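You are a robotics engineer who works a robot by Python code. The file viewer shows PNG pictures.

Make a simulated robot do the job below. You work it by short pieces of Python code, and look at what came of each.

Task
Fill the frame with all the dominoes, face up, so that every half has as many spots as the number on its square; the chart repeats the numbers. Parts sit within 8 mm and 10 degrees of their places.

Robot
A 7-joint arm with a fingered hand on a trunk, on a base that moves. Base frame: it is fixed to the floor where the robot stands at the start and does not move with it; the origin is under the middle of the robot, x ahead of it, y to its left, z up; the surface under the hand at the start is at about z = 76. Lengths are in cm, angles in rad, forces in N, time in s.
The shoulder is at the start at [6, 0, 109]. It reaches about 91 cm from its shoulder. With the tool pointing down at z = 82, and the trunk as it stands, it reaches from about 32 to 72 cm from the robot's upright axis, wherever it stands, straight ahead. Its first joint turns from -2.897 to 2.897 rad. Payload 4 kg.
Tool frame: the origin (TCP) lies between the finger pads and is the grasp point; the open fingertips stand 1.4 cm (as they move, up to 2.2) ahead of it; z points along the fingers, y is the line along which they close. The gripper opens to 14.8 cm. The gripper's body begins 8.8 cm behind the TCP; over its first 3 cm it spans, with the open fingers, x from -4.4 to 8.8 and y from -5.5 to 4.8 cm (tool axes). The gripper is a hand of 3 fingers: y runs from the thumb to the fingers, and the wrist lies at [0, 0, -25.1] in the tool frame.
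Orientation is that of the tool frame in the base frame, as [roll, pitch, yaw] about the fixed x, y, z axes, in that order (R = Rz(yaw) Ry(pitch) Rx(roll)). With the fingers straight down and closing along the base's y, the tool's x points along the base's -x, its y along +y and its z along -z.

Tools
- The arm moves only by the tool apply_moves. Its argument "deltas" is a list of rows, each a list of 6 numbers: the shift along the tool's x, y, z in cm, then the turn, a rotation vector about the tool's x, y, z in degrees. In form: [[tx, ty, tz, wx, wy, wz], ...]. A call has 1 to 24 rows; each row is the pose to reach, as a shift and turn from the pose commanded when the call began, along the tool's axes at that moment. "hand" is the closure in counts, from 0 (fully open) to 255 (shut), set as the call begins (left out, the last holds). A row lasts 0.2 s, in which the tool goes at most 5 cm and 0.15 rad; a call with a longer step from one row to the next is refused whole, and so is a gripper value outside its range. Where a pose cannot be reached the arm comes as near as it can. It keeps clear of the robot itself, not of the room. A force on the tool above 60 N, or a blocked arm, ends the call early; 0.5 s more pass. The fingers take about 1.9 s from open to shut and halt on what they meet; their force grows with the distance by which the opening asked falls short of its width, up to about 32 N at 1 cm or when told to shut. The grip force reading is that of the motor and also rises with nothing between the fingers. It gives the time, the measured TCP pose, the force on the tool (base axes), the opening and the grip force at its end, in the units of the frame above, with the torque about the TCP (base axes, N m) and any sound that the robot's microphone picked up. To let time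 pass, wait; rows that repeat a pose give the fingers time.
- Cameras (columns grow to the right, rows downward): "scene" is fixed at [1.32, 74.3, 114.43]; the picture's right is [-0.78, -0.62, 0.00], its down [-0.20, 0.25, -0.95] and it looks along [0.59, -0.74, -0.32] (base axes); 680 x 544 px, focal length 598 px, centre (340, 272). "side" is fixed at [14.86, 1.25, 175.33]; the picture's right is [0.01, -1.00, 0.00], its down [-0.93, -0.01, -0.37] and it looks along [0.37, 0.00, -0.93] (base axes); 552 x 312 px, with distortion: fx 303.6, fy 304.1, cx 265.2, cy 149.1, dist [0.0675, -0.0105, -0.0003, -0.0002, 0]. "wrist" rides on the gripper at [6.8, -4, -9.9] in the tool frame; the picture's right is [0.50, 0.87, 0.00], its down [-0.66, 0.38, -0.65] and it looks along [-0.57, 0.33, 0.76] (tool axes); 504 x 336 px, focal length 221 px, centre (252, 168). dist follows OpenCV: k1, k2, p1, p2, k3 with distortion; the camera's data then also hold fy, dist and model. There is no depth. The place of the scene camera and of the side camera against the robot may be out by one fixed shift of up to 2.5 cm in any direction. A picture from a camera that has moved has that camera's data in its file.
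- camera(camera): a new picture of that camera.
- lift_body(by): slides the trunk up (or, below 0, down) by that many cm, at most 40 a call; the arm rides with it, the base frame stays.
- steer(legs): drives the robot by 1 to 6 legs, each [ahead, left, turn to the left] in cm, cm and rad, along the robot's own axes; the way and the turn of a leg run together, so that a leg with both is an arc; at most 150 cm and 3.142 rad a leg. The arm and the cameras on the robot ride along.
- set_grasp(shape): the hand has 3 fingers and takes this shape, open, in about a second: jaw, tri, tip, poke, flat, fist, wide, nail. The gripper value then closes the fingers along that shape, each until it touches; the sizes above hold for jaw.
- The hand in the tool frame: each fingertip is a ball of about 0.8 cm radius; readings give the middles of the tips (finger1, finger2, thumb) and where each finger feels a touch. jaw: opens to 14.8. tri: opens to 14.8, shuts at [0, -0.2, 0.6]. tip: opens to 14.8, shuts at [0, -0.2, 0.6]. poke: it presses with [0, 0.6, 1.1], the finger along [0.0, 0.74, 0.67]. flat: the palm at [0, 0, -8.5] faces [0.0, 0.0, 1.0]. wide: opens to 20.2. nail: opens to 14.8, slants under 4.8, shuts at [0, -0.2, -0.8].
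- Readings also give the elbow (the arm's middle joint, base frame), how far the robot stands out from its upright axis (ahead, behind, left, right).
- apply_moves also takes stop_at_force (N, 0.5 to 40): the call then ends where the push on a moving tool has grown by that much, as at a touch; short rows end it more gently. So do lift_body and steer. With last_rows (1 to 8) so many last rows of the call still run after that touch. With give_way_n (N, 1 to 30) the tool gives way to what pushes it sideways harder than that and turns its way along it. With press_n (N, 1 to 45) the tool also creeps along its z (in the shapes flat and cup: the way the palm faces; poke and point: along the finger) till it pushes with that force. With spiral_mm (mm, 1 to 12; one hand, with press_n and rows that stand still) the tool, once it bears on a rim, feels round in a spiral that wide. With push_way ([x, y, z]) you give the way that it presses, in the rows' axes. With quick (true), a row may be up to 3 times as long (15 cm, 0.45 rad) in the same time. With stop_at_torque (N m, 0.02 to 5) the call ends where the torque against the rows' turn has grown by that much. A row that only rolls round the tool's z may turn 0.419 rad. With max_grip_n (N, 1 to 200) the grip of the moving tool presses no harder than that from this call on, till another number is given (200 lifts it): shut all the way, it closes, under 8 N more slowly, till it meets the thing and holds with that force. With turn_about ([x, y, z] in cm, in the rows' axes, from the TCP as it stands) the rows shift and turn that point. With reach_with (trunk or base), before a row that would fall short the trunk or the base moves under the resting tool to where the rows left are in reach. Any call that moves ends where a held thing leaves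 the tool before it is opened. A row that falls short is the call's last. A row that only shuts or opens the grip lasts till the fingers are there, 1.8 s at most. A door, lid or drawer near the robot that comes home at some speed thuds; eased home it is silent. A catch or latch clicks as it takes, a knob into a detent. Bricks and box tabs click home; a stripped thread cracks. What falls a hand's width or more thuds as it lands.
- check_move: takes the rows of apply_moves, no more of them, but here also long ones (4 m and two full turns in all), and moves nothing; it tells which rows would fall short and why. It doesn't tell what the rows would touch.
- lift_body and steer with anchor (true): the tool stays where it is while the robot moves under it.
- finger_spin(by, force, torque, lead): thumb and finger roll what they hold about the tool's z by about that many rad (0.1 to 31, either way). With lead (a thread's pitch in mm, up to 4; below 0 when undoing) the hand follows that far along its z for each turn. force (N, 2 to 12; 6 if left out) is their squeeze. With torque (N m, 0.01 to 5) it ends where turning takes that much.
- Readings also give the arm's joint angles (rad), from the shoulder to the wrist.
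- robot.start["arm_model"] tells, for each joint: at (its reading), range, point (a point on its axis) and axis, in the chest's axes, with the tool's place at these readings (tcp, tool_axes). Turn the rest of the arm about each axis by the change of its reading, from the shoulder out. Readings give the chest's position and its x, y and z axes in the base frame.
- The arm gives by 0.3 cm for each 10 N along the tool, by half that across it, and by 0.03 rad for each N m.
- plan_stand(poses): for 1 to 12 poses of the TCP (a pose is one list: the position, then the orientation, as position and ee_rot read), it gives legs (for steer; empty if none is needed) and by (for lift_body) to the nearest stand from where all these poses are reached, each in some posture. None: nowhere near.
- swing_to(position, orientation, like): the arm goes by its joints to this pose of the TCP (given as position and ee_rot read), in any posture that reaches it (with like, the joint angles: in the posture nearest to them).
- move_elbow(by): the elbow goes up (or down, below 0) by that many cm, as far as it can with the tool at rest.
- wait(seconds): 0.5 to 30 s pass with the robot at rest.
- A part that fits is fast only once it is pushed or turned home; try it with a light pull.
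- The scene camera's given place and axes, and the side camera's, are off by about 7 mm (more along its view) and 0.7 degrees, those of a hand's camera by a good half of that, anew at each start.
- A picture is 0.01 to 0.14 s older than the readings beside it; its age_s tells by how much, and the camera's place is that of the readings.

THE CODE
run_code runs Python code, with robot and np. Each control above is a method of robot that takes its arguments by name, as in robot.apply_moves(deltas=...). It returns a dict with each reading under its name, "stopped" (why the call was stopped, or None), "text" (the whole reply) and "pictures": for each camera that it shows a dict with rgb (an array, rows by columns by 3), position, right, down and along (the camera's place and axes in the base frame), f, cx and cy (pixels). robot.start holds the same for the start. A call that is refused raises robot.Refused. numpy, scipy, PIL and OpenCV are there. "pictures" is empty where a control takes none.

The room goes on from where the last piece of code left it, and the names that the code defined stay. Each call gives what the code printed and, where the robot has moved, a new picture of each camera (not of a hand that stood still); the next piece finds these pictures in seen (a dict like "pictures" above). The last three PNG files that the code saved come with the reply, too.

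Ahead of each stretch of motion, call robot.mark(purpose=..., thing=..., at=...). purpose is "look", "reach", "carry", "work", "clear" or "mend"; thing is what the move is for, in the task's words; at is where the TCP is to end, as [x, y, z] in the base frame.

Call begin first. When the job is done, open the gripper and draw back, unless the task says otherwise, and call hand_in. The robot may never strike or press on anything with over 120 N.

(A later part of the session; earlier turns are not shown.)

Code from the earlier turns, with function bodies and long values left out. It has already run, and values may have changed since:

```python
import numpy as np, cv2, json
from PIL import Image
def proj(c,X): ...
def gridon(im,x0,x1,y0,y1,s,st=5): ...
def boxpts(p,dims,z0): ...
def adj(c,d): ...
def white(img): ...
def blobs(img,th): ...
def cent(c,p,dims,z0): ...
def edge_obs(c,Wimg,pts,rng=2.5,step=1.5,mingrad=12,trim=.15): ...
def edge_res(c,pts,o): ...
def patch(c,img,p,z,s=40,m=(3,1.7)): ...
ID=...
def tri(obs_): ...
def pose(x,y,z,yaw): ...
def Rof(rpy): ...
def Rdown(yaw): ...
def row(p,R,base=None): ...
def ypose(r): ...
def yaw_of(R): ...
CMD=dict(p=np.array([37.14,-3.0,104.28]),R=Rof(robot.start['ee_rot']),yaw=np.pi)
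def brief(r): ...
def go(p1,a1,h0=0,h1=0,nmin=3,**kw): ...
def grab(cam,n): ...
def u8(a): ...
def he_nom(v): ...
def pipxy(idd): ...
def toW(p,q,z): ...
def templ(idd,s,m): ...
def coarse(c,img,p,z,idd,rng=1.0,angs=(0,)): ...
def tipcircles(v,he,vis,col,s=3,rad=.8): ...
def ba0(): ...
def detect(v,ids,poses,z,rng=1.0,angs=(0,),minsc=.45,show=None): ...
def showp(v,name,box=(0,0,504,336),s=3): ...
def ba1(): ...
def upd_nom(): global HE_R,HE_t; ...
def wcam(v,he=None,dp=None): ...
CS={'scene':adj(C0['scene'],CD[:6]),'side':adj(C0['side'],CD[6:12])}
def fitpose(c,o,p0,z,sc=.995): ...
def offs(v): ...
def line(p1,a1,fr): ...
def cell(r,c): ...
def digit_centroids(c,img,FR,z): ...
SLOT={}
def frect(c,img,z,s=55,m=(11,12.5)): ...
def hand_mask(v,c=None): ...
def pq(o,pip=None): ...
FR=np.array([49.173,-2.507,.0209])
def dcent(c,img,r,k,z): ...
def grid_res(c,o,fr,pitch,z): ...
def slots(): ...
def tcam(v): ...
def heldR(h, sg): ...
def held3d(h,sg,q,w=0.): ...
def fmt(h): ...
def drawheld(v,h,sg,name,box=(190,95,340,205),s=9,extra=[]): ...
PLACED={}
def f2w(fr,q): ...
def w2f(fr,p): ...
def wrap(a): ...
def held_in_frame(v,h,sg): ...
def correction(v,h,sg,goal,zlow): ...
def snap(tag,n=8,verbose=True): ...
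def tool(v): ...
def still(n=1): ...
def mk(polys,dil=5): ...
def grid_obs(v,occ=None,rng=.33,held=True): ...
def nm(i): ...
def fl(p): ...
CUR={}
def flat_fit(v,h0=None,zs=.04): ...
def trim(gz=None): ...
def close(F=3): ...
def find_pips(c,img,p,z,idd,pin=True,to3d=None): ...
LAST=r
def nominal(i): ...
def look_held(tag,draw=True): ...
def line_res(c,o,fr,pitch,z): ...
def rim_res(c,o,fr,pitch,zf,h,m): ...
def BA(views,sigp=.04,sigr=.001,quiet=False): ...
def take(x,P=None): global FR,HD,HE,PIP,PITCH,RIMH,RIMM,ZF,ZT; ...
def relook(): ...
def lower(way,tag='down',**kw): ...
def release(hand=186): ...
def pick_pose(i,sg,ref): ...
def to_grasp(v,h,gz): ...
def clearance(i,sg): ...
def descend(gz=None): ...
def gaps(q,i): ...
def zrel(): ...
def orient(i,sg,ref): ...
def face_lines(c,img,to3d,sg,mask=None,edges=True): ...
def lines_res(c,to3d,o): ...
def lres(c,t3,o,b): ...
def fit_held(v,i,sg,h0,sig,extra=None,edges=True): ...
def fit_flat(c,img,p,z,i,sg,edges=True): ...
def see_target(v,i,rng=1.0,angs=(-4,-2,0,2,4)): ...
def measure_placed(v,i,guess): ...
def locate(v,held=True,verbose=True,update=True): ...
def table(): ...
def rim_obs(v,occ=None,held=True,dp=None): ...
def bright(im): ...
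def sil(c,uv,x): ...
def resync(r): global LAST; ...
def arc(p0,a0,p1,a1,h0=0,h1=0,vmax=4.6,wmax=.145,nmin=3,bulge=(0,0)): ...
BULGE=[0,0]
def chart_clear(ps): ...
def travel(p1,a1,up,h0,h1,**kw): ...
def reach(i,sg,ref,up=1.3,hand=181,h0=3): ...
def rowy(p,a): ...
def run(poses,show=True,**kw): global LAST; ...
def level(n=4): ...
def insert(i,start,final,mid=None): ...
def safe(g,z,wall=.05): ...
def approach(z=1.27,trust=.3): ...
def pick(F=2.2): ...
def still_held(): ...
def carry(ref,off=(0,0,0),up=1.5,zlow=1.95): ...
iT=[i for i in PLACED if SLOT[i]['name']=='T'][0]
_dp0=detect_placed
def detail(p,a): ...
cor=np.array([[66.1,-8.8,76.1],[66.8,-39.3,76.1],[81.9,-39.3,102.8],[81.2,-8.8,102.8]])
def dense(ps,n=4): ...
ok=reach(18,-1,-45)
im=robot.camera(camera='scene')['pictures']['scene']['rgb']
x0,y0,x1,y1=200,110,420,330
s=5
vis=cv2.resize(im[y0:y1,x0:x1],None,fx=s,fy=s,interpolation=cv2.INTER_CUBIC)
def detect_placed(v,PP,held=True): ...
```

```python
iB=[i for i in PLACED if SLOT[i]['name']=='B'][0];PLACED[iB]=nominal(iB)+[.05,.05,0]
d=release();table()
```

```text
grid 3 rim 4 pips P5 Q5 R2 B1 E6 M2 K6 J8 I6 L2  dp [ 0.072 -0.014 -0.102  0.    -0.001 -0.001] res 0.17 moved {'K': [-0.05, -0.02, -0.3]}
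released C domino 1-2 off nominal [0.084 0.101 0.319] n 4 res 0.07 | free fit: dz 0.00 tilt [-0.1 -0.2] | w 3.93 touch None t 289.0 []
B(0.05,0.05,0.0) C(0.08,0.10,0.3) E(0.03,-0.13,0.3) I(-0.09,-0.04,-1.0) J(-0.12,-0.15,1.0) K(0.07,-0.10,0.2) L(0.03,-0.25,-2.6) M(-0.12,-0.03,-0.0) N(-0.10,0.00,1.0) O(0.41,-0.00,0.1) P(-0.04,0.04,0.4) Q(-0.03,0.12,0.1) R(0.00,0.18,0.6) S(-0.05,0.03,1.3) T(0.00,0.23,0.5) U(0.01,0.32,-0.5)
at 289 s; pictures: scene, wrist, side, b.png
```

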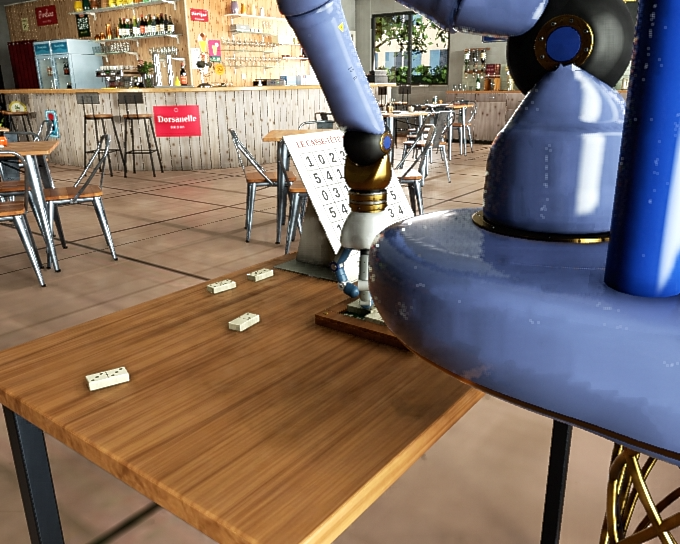

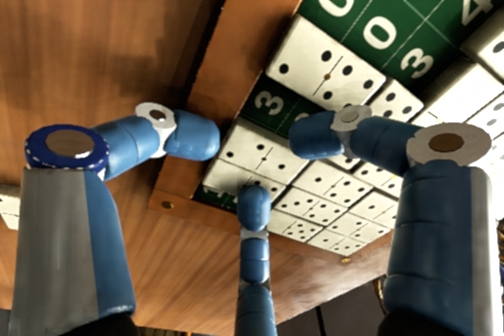

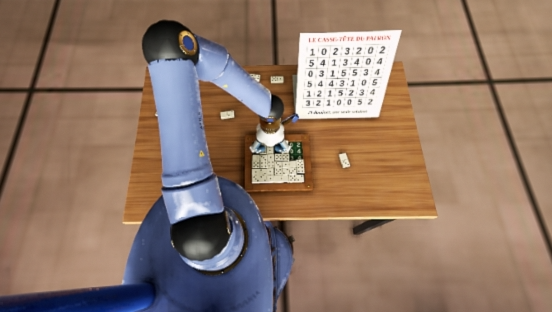

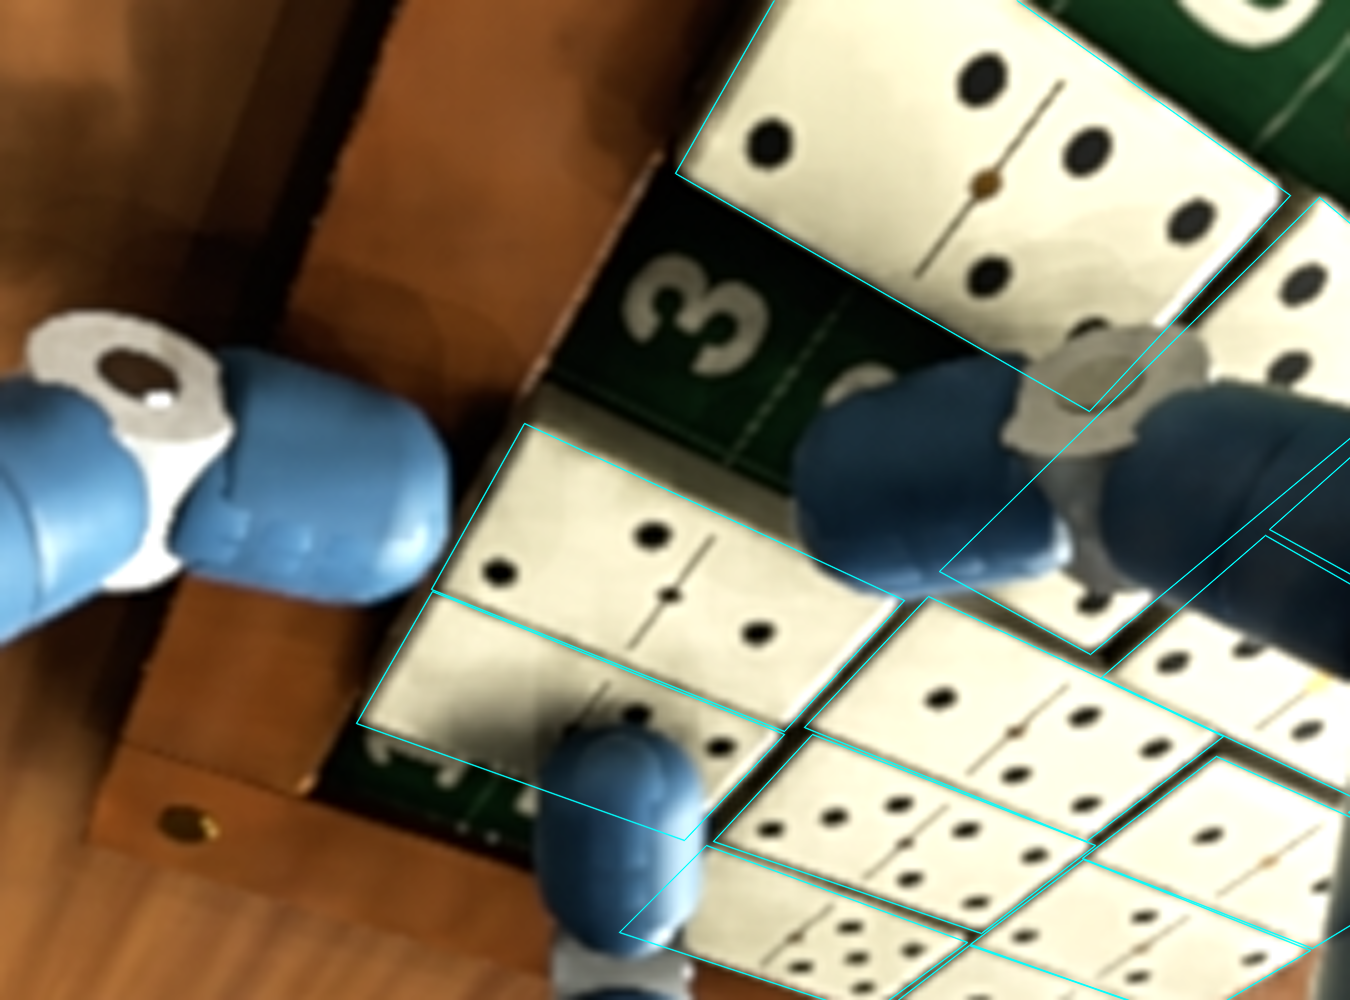

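```python
if reach(10,-1,-20) and pick():
    if carry(-89,(.25,-.015,0)):
        approach();print(gaps(CUR['q'],10));table()
```

```text
hover domino 3-3 score 0.68 pips 6 of 7 err 0.13 shift [-0.063  0.097  0.01 ] track [-0.15  0.13 -0.11] q [-0.923, 1.196, -0.627, 1.449, 0.873, 0.792, 1.887] [-58.4, 0.6]
low [-0.075  0.782 -0.317  0.154 -0.012 -0.226] n 7 res 0.12 z by reading -0.31 track [ 0.12 -0.12 -0.  ] F [-0.5, 0.1, 0.6] None
trimmed [ 0.041  1.064 -0.465  0.156 -0.041  0.233]
trimmed [ 0.006  0.853 -0.374  0.168 -0.002  0.134]
grip [ 0.055  0.936 -0.374  0.208 -0.033  0.208] res 0.15 w 2.58 f 2.6 tips [[1.93, 1.0, -0.77], [-1.8, 0.96, -0.77], [0.02, -2.04, -0.91]] touch [[1.35, 1.22, -0.05], [-1.08, 1.13, -0.05], None] mean F [-0.17, 0.05, 0.0] t 296.0
  grid 10 rim 9 pips Q5 R3 E3 U1 O8 M9 K5 J7 I5  dp [ 0.103  0.047 -0.011 -0.    -0.001 -0.001] res 0.23 moved {}
over held [ 0.068  0.829 -0.32   0.052 -1.954  0.612] n 6 res 0.10 | err [ 0.02  -0.201 -0.458] bottom 1.80..1.89 | track [-0.04 -0.22 -0.16] touch [[1.24, 1.1, 0.04], [-1.08, 0.96, -0.1], None] f 2.2
  grid 10 rim 8 pips Q5 R3 E2 U1 O8 M8 K5 J7 I5 L2 C1  dp [ 0.058  0.055 -0.047  0.    -0.001 -0.001] res 0.22 moved {}
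near held [ 0.066  0.83  -0.317  0.131 -1.944  0.609] n 6 res 0.09 | err [ 0.036 -0.043  0.058] bottom 1.34..1.42 | track [ 0.05 -0.11 -0.05] touch [[1.25, 1.09, -0.04], [-1.11, 1.06, -0.11], None] f 2.4
{'+x': (-0.204, 'wall'), '-x': (0.267, 'L'), '+y': (0.232, 'C'), '-y': (0.145, 'E')}
B(0.05,0.05,0.0) C(0.08,0.10,0.3) E(0.03,-0.13,0.3) I(-0.09,-0.04,-1.1) J(-0.12,-0.15,0.9) K(0.07,-0.10,0.3) L(0.04,-0.25,-2.6) M(-0.12,-0.03,-0.1) N(-0.10,0.00,1.0) O(0.41,-0.00,0.2) P(-0.04,0.04,0.4) Q(-0.03,0.12,0.1) R(0.00,0.18,0.6) S(-0.05,0.03,1.3) T(0.00,0.23,0.5) U(0.01,0.32,-0.5)
at 301 s; pictures: scene, wrist, side, b.png, a.png
```

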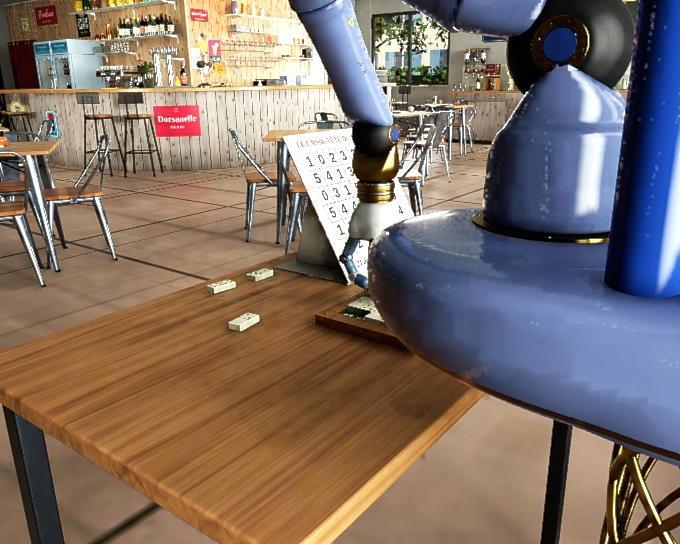

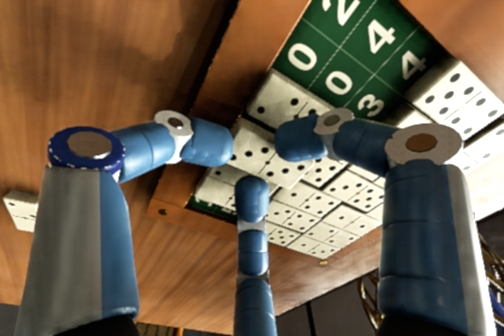

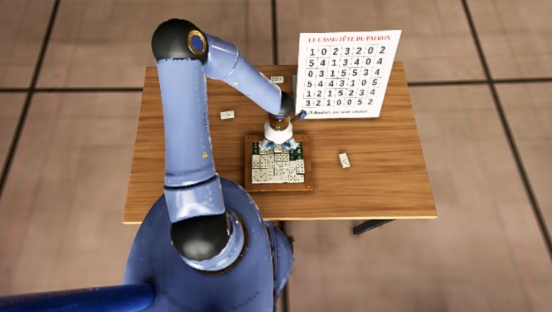

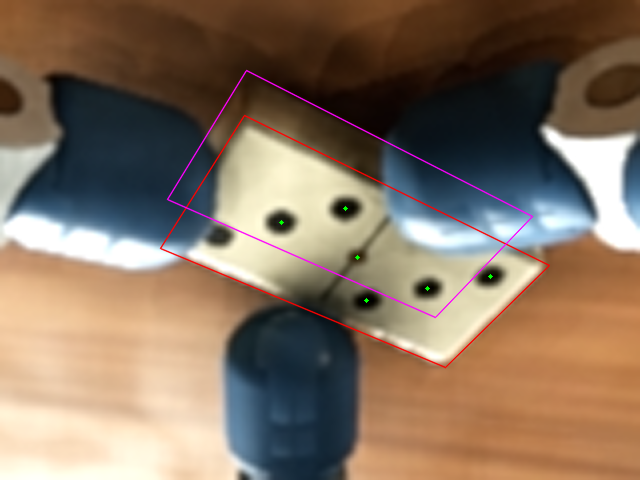

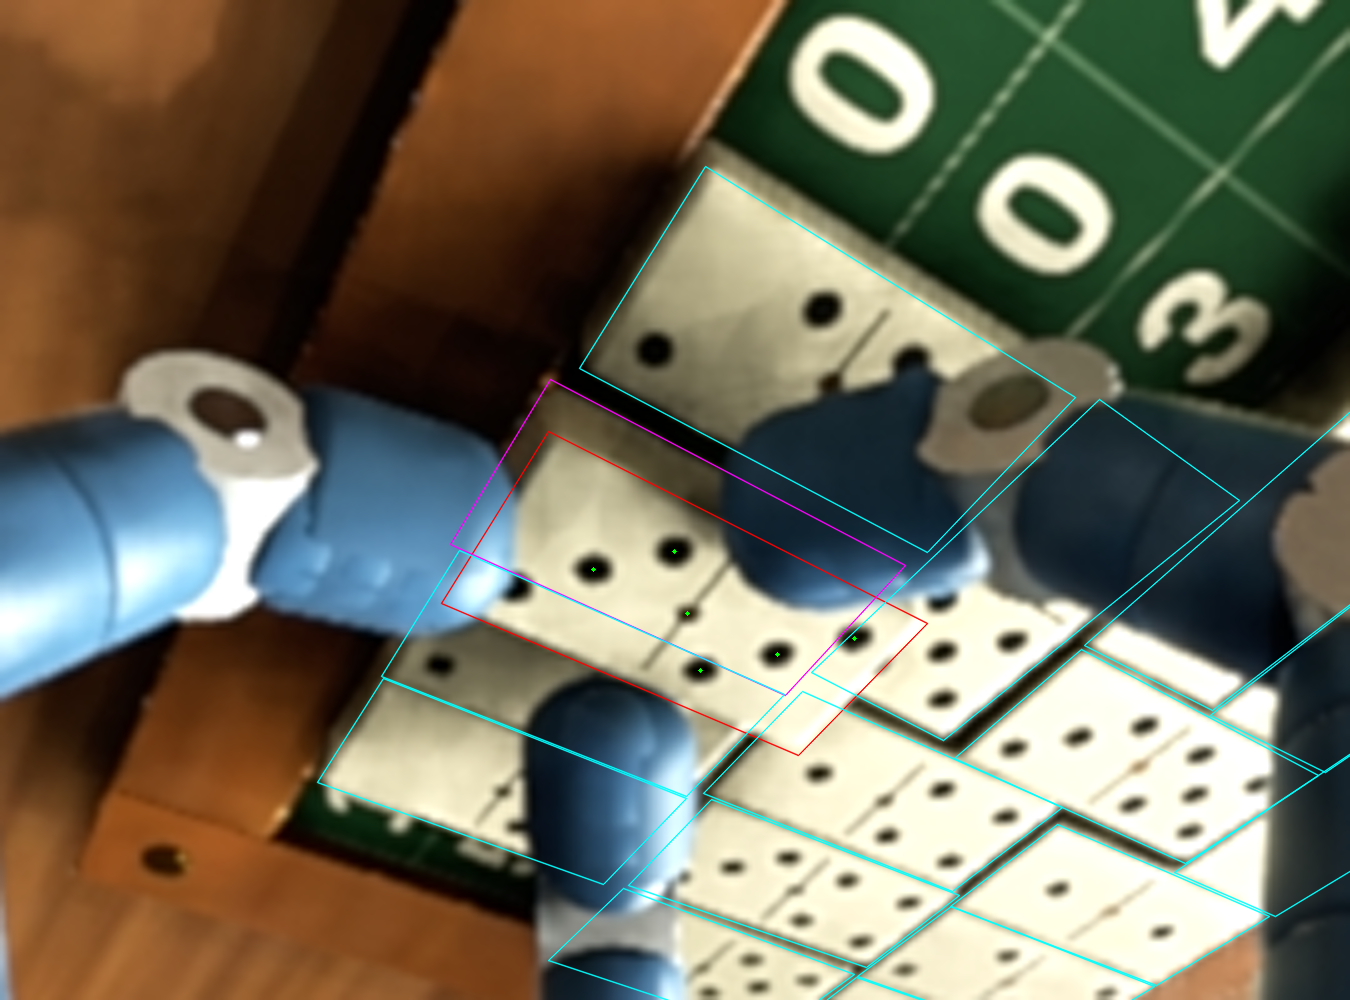

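```python
def insert(i,start,final):
    """lower the held domino at 'start' until it is below the neighbours' tops, ease it to 'final' above the rim, then go down"""
    CUR['goal']=nominal(i)+[*final,0];s=np.array(start)-final;z=zrel();lo=CUR['lo'];way=[]
    e=CUR['q'][:2]-nominal(i)[:2]-start
    if np.abs(e).max()>.05 and lo>1.12: way.append((*s,lo-.02))
    way+=[(*s,min(1.02,lo-.1)),(*s,max(.8,z+.2)),(*(s*.45),max(.72,z+.12)),(0,0,max(.64,z+.06)),(0,0,z)]
    r=lower(way);g=gaps(CUR['q'],i);print('zrel %.2f'%z,g,'F',LAST['contact_force']);return g,z
g,z=insert(10,(.22,-.01),(-.11,-.01));table()
```

```text
grid 10 rim 7 pips Q5 R3 B2 E2 U1 O7 M8 K6 J7 I4 L3 C1  dp [ 0.039 -0.056  0.026 -0.001 -0.    -0.002] res 0.27 moved {'K': [-0.06, -0.01, -0.2], 'L': [-0.09, 0.0, 2.2]}
down held [ 0.069  0.826 -0.324  0.197 -2.128  0.634] n 6 res 0.14 | err [-0.052  0.026  0.031] bottom 0.30..0.39 | track [-0.   -0.08 -0.17] touch [[1.32, 1.0, 0.0], [-1.12, 1.0, -0.12], [-0.31, -1.54, -0.26]] f 1.9
zrel 0.42 {'+x': (0.244, 'wall'), '-x': (0.0, 'L'), '+y': (0.156, 'C'), '-y': (0.219, 'E')} F [-0.2, 0.5, -1.4]
B(0.05,0.05,0.0) C(0.08,0.10,0.3) E(0.03,-0.13,0.3) I(-0.08,-0.04,-1.1) J(-0.12,-0.15,0.9) K(0.00,-0.10,0.0) L(-0.06,-0.24,-0.4) M(-0.12,-0.03,-0.1) N(-0.10,0.00,1.0) O(0.41,-0.00,0.2) P(-0.04,0.04,0.4) Q(-0.03,0.12,0.1) R(0.00,0.18,0.6) S(-0.05,0.03,1.3) T(0.00,0.23,0.5) U(0.01,0.32,-0.5)
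at 302 s; pictures: scene, wrist, side, a.png
```

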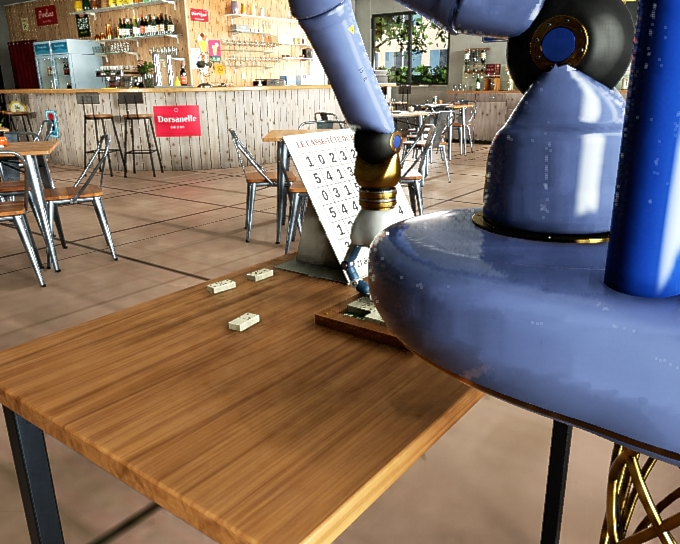

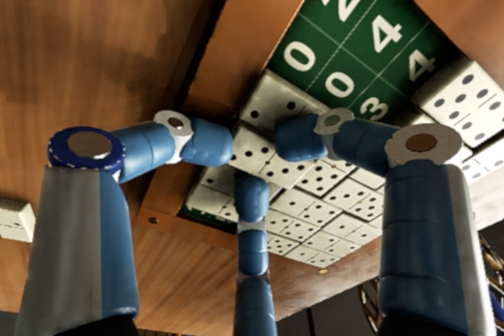

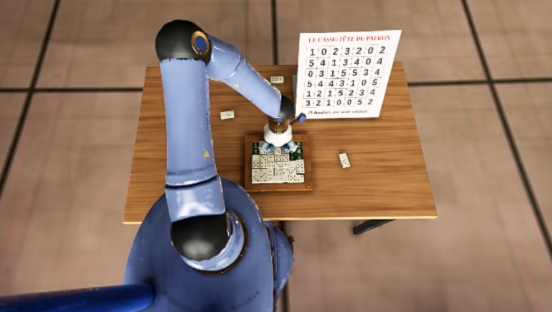

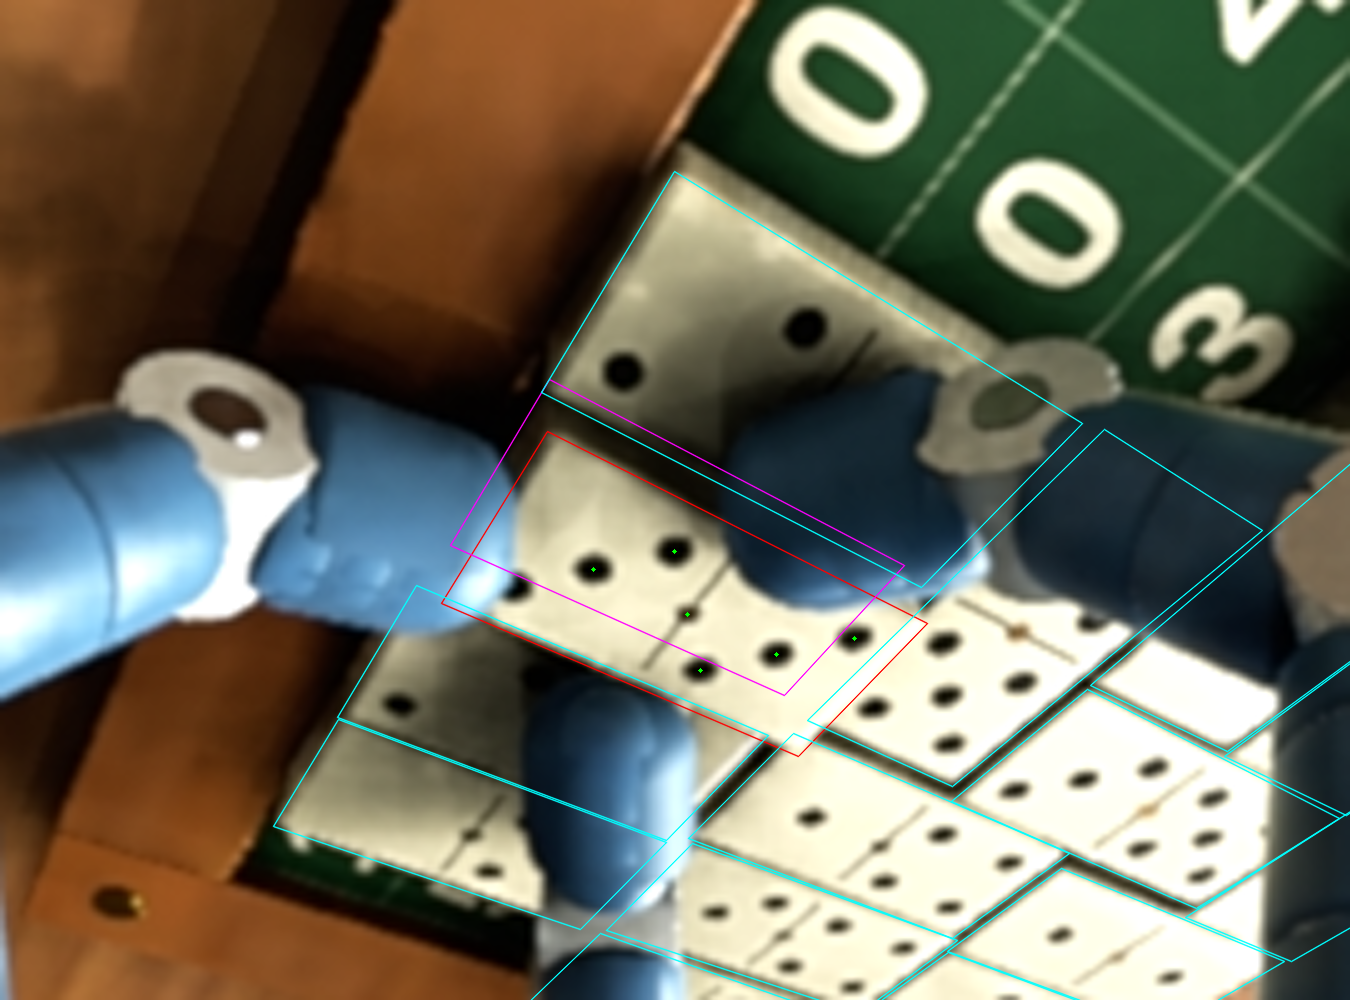

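```python
d=release();table()
for sg,ref,pl in((1,104,91),(-1,-76,-89)):
    xy,a=pick_pose(20,sg,np.radians(ref));ps=arc(CMD['p']+[0,0,1.3],CMD['yaw'],np.r_[xy,78.3],a,3,4.5)+[(np.r_[xy,76.8],a)]
    sub=ps if len(ps)<=24 else [ps[k] for k in np.linspace(0,len(ps)-1,24).round().astype(int)]
    print(sg,xy,np.degrees(a),len(ps),chart_clear(dense(ps)),robot.check_move(deltas=[rowy(p,a) for p,a in sub])['text'][:200])
    t=f2w(FR,nominal(20));print('place',chart_clear([(np.r_[t[:2]+[.9*-sg,0],78.5],np.radians(pl))]))
print(SLOT[20],ID[20])
```

```text
grid 10 rim 7 pips Q5 R3 B2 E2 O5 M9 K6 J6 I4 L7 C2  dp [ 0.038 -0.063  0.024 -0.001 -0.001 -0.001] res 0.19 moved {'K': [-0.08, -0.01, 0.1], 'L': [-0.07, 0.0, 0.2]}
released D domino 3-3 off nominal [-0.11   0.026 -1.329] n 7 res 0.21 | free fit: dz 0.01 tilt [ 0.1 -0. ] | w 3.85 touch None t 303.1 []
B(0.05,0.05,0.0) C(0.08,0.10,0.3) D(-0.11,0.03,-1.3) E(0.03,-0.13,0.2) I(-0.09,-0.04,-1.1) J(-0.12,-0.15,0.9) K(-0.07,-0.11,0.1) L(-0.13,-0.23,-0.2) M(-0.12,-0.03,-0.1) N(-0.10,0.00,1.0) O(0.41,-0.00,0.2) P(-0.04,0.04,0.4) Q(-0.03,0.12,0.1) R(0.00,0.18,0.6) S(-0.05,0.03,1.3) T(0.00,0.23,0.5) U(0.01,0.32,-0.5)
1 [ 49.02730806 -25.55488722] 103.81366466660192 26 9.404271051460473 every row is in reach
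fingertips at the last pose, as now bent (base frame): [[49.7, -23.0, 77.5], [50.9, -27.6, 77.5], [46.2, -26.3, 77.5]]
place 12.150853265689006
-1 [ 50.8529335  -25.10600891] -76.18633533339809 9 8.636615655194054 every row is in reach
fingertips at the last pose, as now bent (base frame): [[50.0, -27.8, 77.5], [48.8, -23.2, 77.5], [53.5, -24.5, 77.5]]
place 8.039669114125763
{'name': 'G', 'c': array([ 2.48304924, -4.96609847]), 'ang': np.float64(0.0), 'cells': ((1, 5), (2, 5))} (3, 0)
at 303 s; pictures: scene, wrist, side, b.png
```

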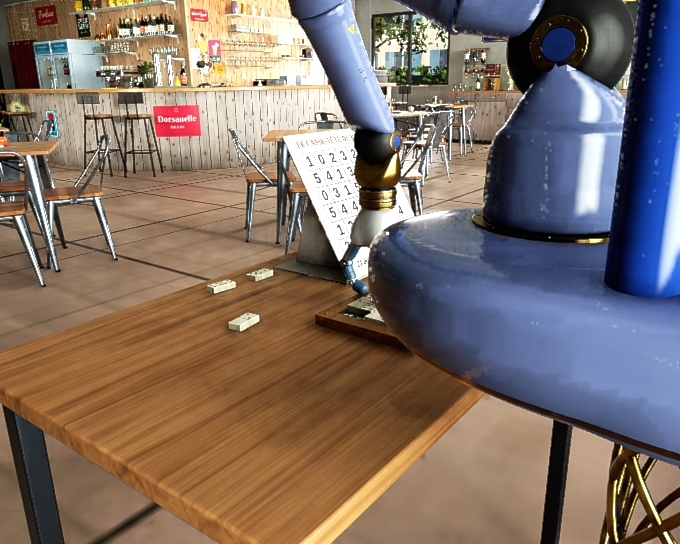

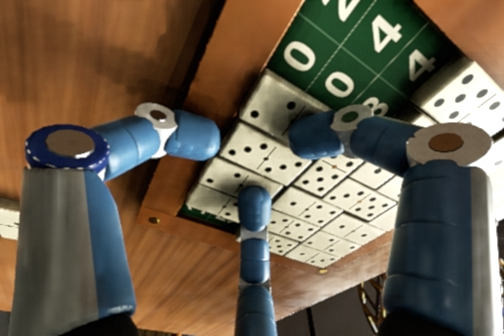

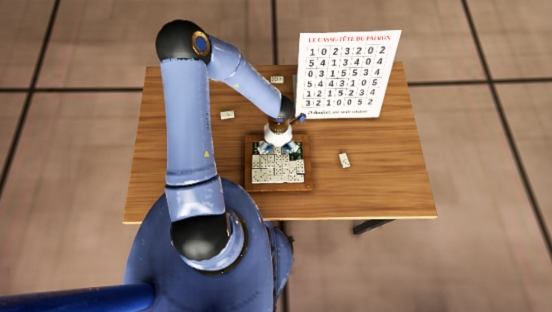

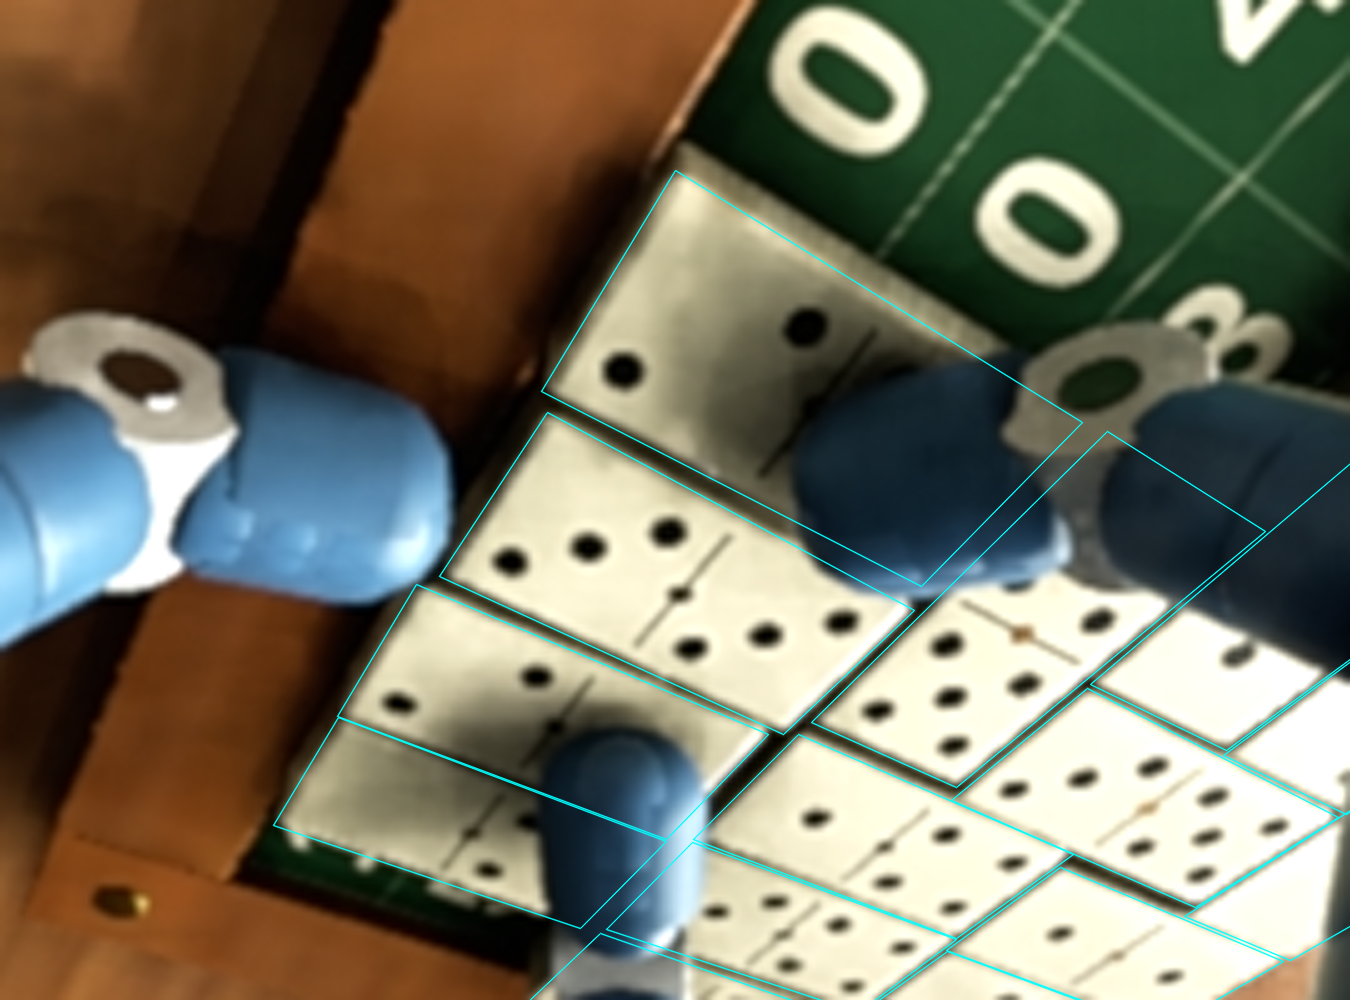

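```python
if reach(20,-1,-76) and pick():
    if carry(-89,(.5,-.36,0)):
        approach();print(gaps(CUR['q'],20));table()
```

```text
hover domino 3-0 score 0.88 pips 4 of 4 err 0.13 shift [-0.024  0.094  0.008] track [-0.27 -0.26 -0.18] q [0.367, 1.22, -0.81, 1.662, 1.173, 0.834, 1.175] [-58.4, 0.6]
low [ 0.055  0.951 -0.306 -0.104  0.151 -0.072] n 4 res 0.10 z by reading -0.26 track [-0.08 -0.1  -0.01] F [1.0, 0.2, -0.2] None
trimmed [-0.021  1.004 -0.371 -0.096  0.13  -0.134]
settle 8 [[-0.01, 0.0, 0.0], [-0.01, 0.0, 0.0], [0.0, 0.0, 0.0], [-0.01, 0.0, 0.0]]
grip [-0.048  0.974 -0.373 -0.156  0.156 -1.175] res 0.14 w 2.46 f 2.1 tips [[1.74, 0.93, -0.75], [-1.85, 0.95, -0.75], [0.0, -2.01, -0.83]] touch [[1.17, 1.05, 0.0], [-1.16, 1.1, 0.0], None] mean F [-0.12, 0.21, 0.15] t 308.9
{'stopped': 'stopped in row 2: the held thing left the tool; the commanded pose is now the measured one', 'time_s': 311.3, 'position': [50.91, -24.93, 76.81], 'ee_rot': [-3.14, 0.002, -1.322], 'contact_force': [-0.1, 0.6, -0.2], 'grip_width': 2.46, 'grasp_force': 2.8, 'fingertips': [[1.8, 0.81, -0.74], [-1.85, 0.95, -0.75], [0.0, -2.01, -0.83]]}
['touch: [[1.21, 1.01, 0.01], [-1.24, 1.19, -0.01], -]', 'joint angles: [0.372, 1.243, -0.785, 1.651, 1.19, 0.808, 1.166]', "joints allow a turn about the tool's z of: [1.92, -5.76]", 'stopped in row 2: the held thing left the tool; the commanded pose is now the measured one']
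settle 8 [[0.0, -0.01, 0.0], [0.0, -0.01, 0.0], [0.0, -0.01, 0.0], [0.0, -0.01, 0.0]]
after stop [-0.047  0.966 -0.386 -0.193  0.376 -1.429] 4
  grid 3 rim 8 pips S6 B5 E1 U6 M8 K1 J3 C4 D6  dp [ 0.061 -0.002  0.022 -0.001  0.    -0.001] res 0.24 moved {}
over held [-0.045  0.949 -0.38  -1.249  0.76  -1.731] n 4 res 0.06 | err [-0.105 -0.181  0.449] bottom 1.78..1.93 | track [-0.06 -0.17 -0.2 ] touch [[1.27, 0.91, -0.04], [-1.19, 1.13, 0.0], None] f 1.7
  grid 0 rim 7 pips S6 B5 E1 U4 M8 N2 K1 J2 L1 C4 D6  dp [ 0.097  0.046 -0.057 -0.     0.     0.002] res 0.21 moved {}
near held [-0.046  0.956 -0.362 -1.683 -0.141 -1.349] n 4 res 0.16 | err [ 0.068 -0.005 -0.366] bottom 1.26..1.43 | track [ 0.09 -0.07 -0.11] touch [[1.22, 0.97, -0.03], [-1.23, 1.12, 0.02], None] f 2.4
{'-x': (0.746, 'N'), '+y': (0.244, 'L')}
B(0.05,0.06,-0.2) C(0.08,0.11,0.4) D(-0.11,0.03,-1.3) E(0.03,-0.13,0.2) I(-0.09,-0.04,-1.1) J(-0.12,-0.15,0.9) K(-0.07,-0.11,0.1) L(-0.13,-0.23,-0.2) M(-0.12,-0.03,0.0) N(-0.10,-0.00,0.9) O(0.41,-0.00,0.2) P(-0.04,0.04,0.4) Q(-0.03,0.12,0.1) R(0.00,0.18,0.6) S(-0.04,0.03,1.2) T(0.00,0.23,0.5) U(0.01,0.32,-0.4)
at 316 s; pictures: scene, wrist, side, b.png, a.png
```

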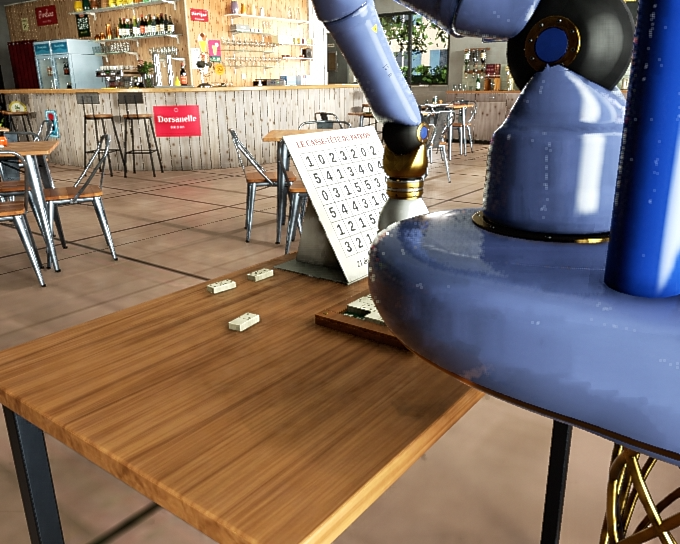

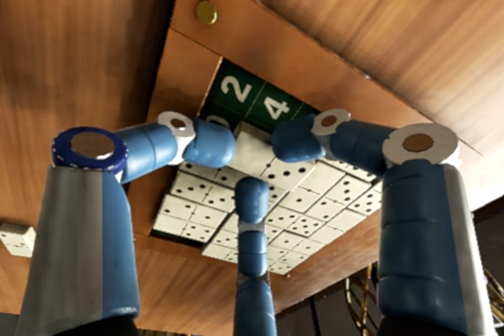

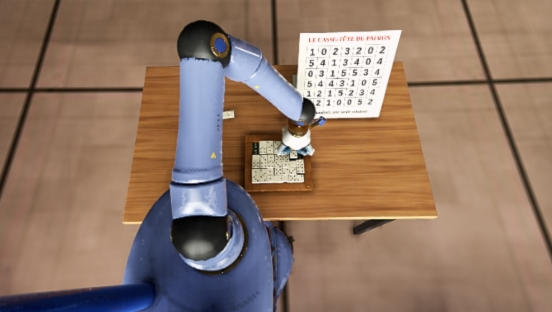

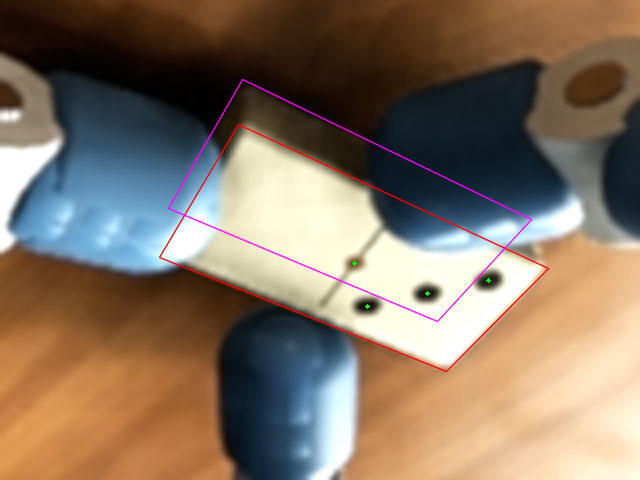

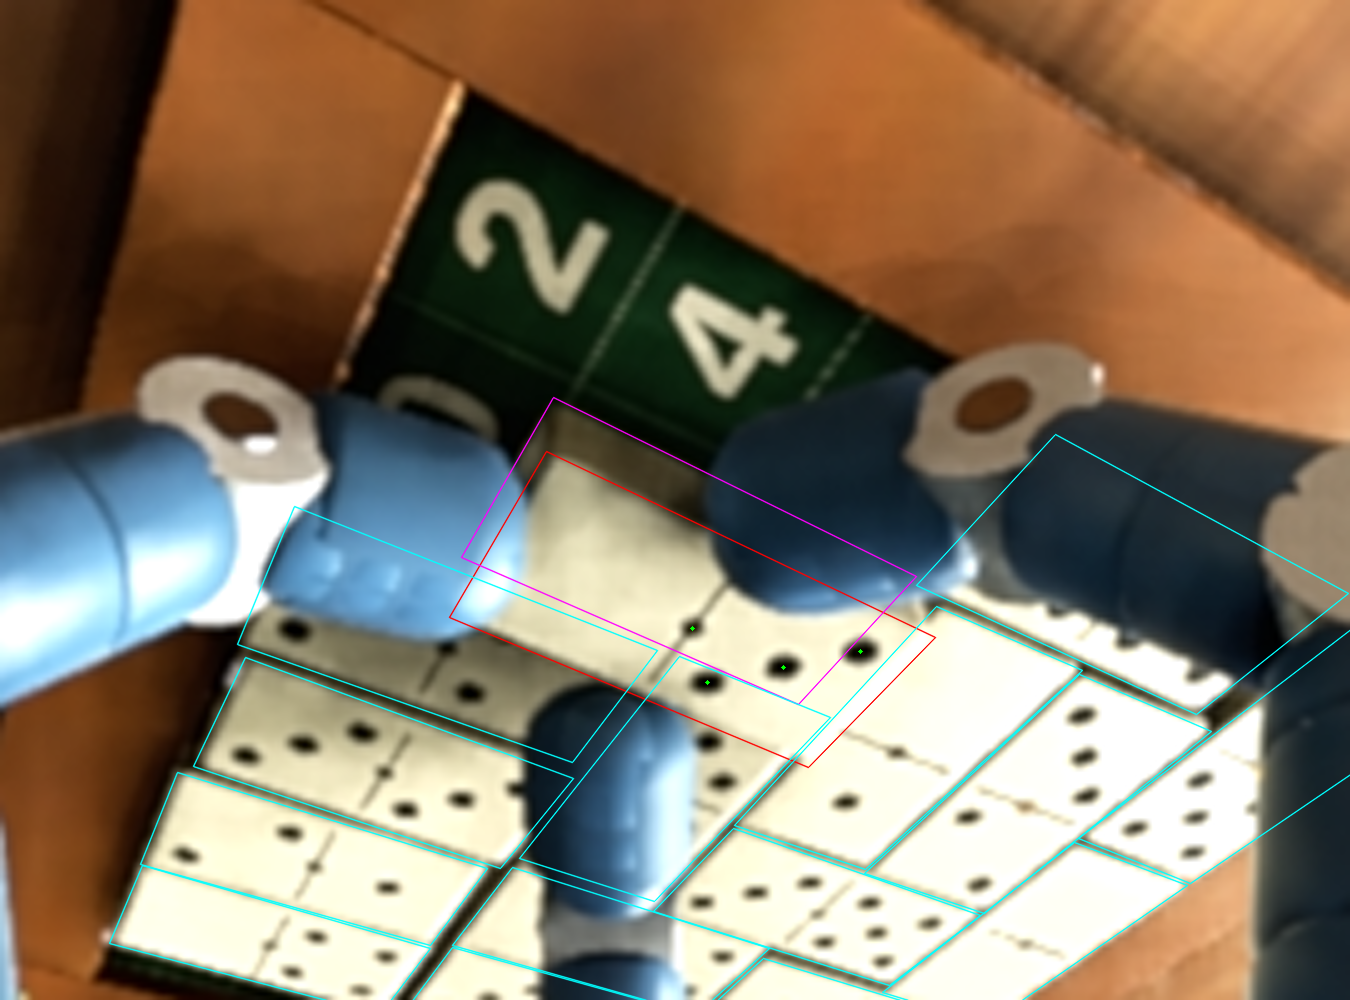

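```python
CUR['goal']=nominal(20)+[-.1,.16,0];z=zrel()
lower([(.62,-.5,1.02),(.62,-.5,.76),(.6,-.25,max(.64,z+.15)),(.55,.02,max(.6,z+.12)),(.28,0,z+.08),(0,0,z+.03),(0,0,z)])
g=gaps(CUR['q'],20);print(z,g,LAST['contact_force']);table()
```

```text
grid 3 rim 8 pips S6 R3 B5 E2 U4 M8 N2 K1 J3 C4 D7  dp [ 0.01   0.017 -0.045 -0.001 -0.     0.001] res 0.21 moved {'E': [-0.0, 0.31, -1.7], 'K': [0.02, 0.09, -2.0], 'J': [0.0, 0.1, -0.0], 'D': [0.0, 0.08, 0.4]}
down held [-0.046  0.952 -0.37  -1.402  0.432 -1.673] n 4 res 0.09 | err [ 0.143  0.01  -0.061] bottom 0.36..0.51 | track [ 0.23 -0.05 -0.19] touch [[1.23, 0.99, -0.05], [-1.24, 1.14, 0.03], None] f 2.4
0.416042519105597 {'-x': (0.225, 'N'), '+y': (-0.282, 'L')} [-0.7, 1.0, 0.3]
B(0.04,0.06,-0.3) C(0.08,0.10,0.4) D(-0.10,0.10,-0.9) E(0.04,0.18,-1.4) I(-0.09,-0.04,-1.1) J(-0.12,-0.04,0.9) K(-0.05,-0.02,-1.9) L(-0.13,-0.23,-0.2) M(-0.12,-0.03,-0.0) N(-0.09,0.00,0.9) O(0.41,-0.00,0.2) P(-0.04,0.04,0.4) Q(-0.03,0.12,0.1) R(0.00,0.18,0.6) S(-0.04,0.03,1.2) T(0.00,0.23,0.5) U(0.01,0.32,-0.4)
at 318 s; pictures: scene, wrist, side, a.png
```

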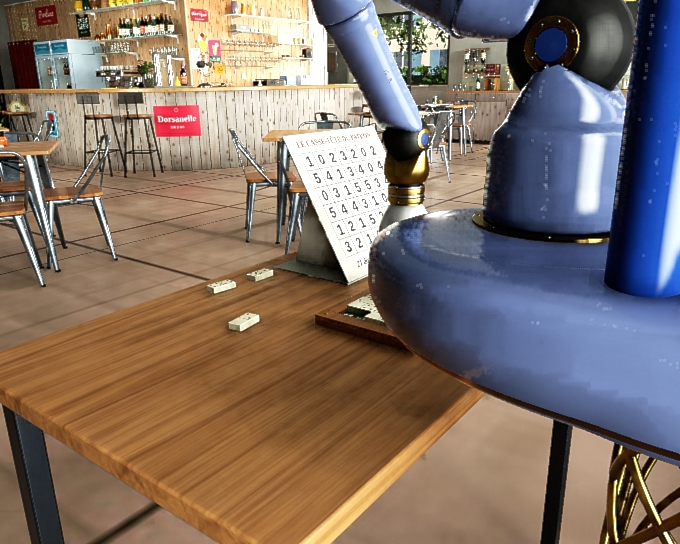

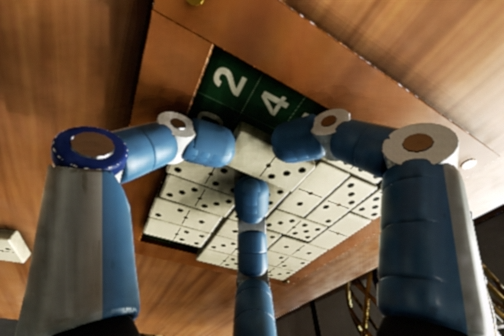

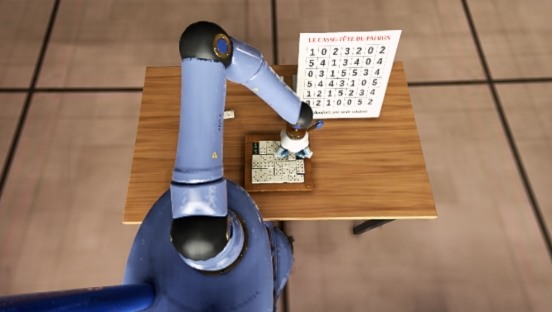

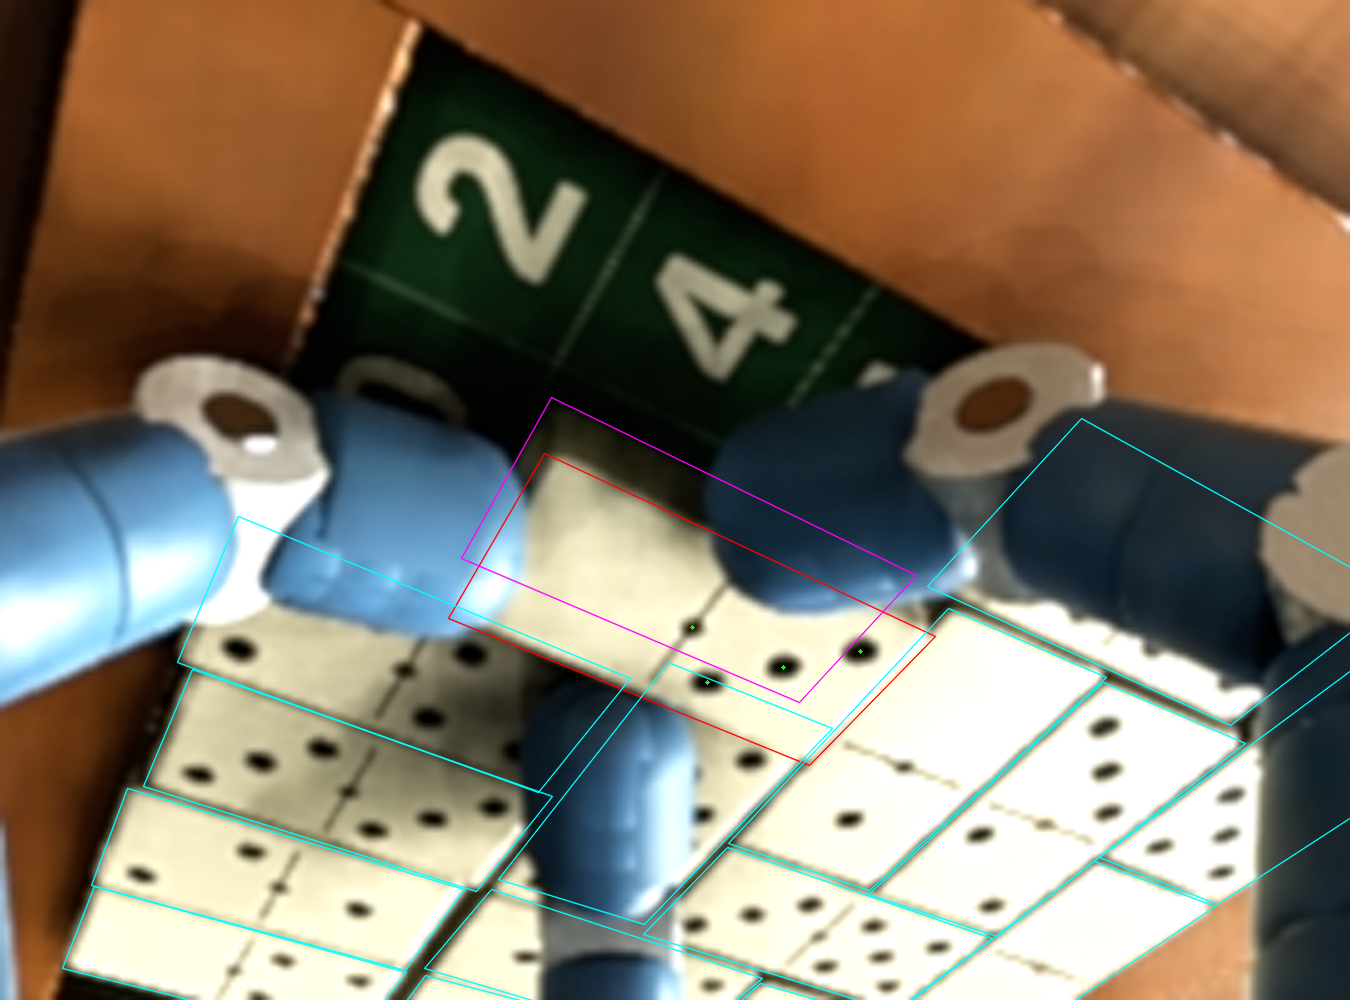

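```python
PLACED[7]=nominal(7)+[-.12,.15,0];PLACED[5]=nominal(5)+[-.06,0,np.radians(.5)]
d=release();table()
xy,a=pick_pose(15,-1,np.radians(-7));ps=arc(CMD['p']+[0,0,1.3],CMD['yaw'],np.r_[xy,78.3],a,3,4.5)+[(np.r_[xy,76.8],a)]
print(xy,np.degrees(a),len(ps),[(b,round(chart_clear(dense(arc(CMD['p']+[0,0,1.3],CMD['yaw'],np.r_[xy,78.3],a,3,4.5,bulge=(0,b)))),1)) for b in(0,2,4,6)])
print(robot.check_move(deltas=[rowy(p,a) for p,a in ps])['text'][:300])
t=f2w(FR,nominal(15))
for pl in(-89,91):
    tt=np.r_[t[:2]+[.9*(1 if pl<0 else -1),0],79.9]
    print(pl,[(b,round(chart_clear(dense(arc(np.r_[xy,78.3],a,tt,np.radians(pl),4,3.5,bulge=(0,b)))),1)) for b in(0,2,4,6)])
```

```text
grid 3 rim 8 pips S6 R3 B5 E5 U5 O2 M8 N2 K1 J3 L1 C4 D7  dp [ 0.003  0.016 -0.046 -0.     0.     0.001] res 0.27 moved {'K': [-0.01, 0.05, 0.8]}
released G domino 3-0 off nominal [-0.002  0.183 -0.485] n 4 res 0.10 | free fit: dz 0.01 tilt [0.1 0.9] | w 3.77 touch None t 318.7 []
B(0.04,0.06,-0.2) C(0.08,0.10,0.4) D(-0.10,0.10,-0.8) E(0.04,0.18,-1.3) G(-0.00,0.18,-0.5) I(-0.09,-0.04,-1.1) J(-0.12,-0.04,0.8) K(-0.07,0.05,1.3) L(-0.12,0.15,0.0) M(-0.12,-0.03,-0.1) N(-0.09,0.00,0.9) O(0.41,-0.00,0.2) P(-0.04,0.04,0.4) Q(-0.03,0.12,0.1) R(0.00,0.18,0.6) S(-0.04,0.03,1.3) T(0.00,0.23,0.5) U(0.01,0.32,-0.5)
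[83.6784748   7.45774872] -6.512574702828114 13 [(0, np.float64(1.9)), (2, np.float64(3.7)), (4, np.float64(5.0)), (6, np.float64(6.1))]
every row is in reach
fingertips at the last pose, as now bent (base frame): [[85.9, 5.8, 77.6], [81.2, 6.3, 77.6], [84.0, 10.2, 77.6]]
-89 [(0, np.float64(0.7)), (2, np.float64(2.4)), (4, np.float64(3.7)), (6, np.float64(4.9))]
91 [(0, np.float64(3.5)), (2, np.float64(5.0)), (4, np.float64(6.4)), (6, np.float64(7.8))]
at 319 s; pictures: scene, wrist, side, b.png
```

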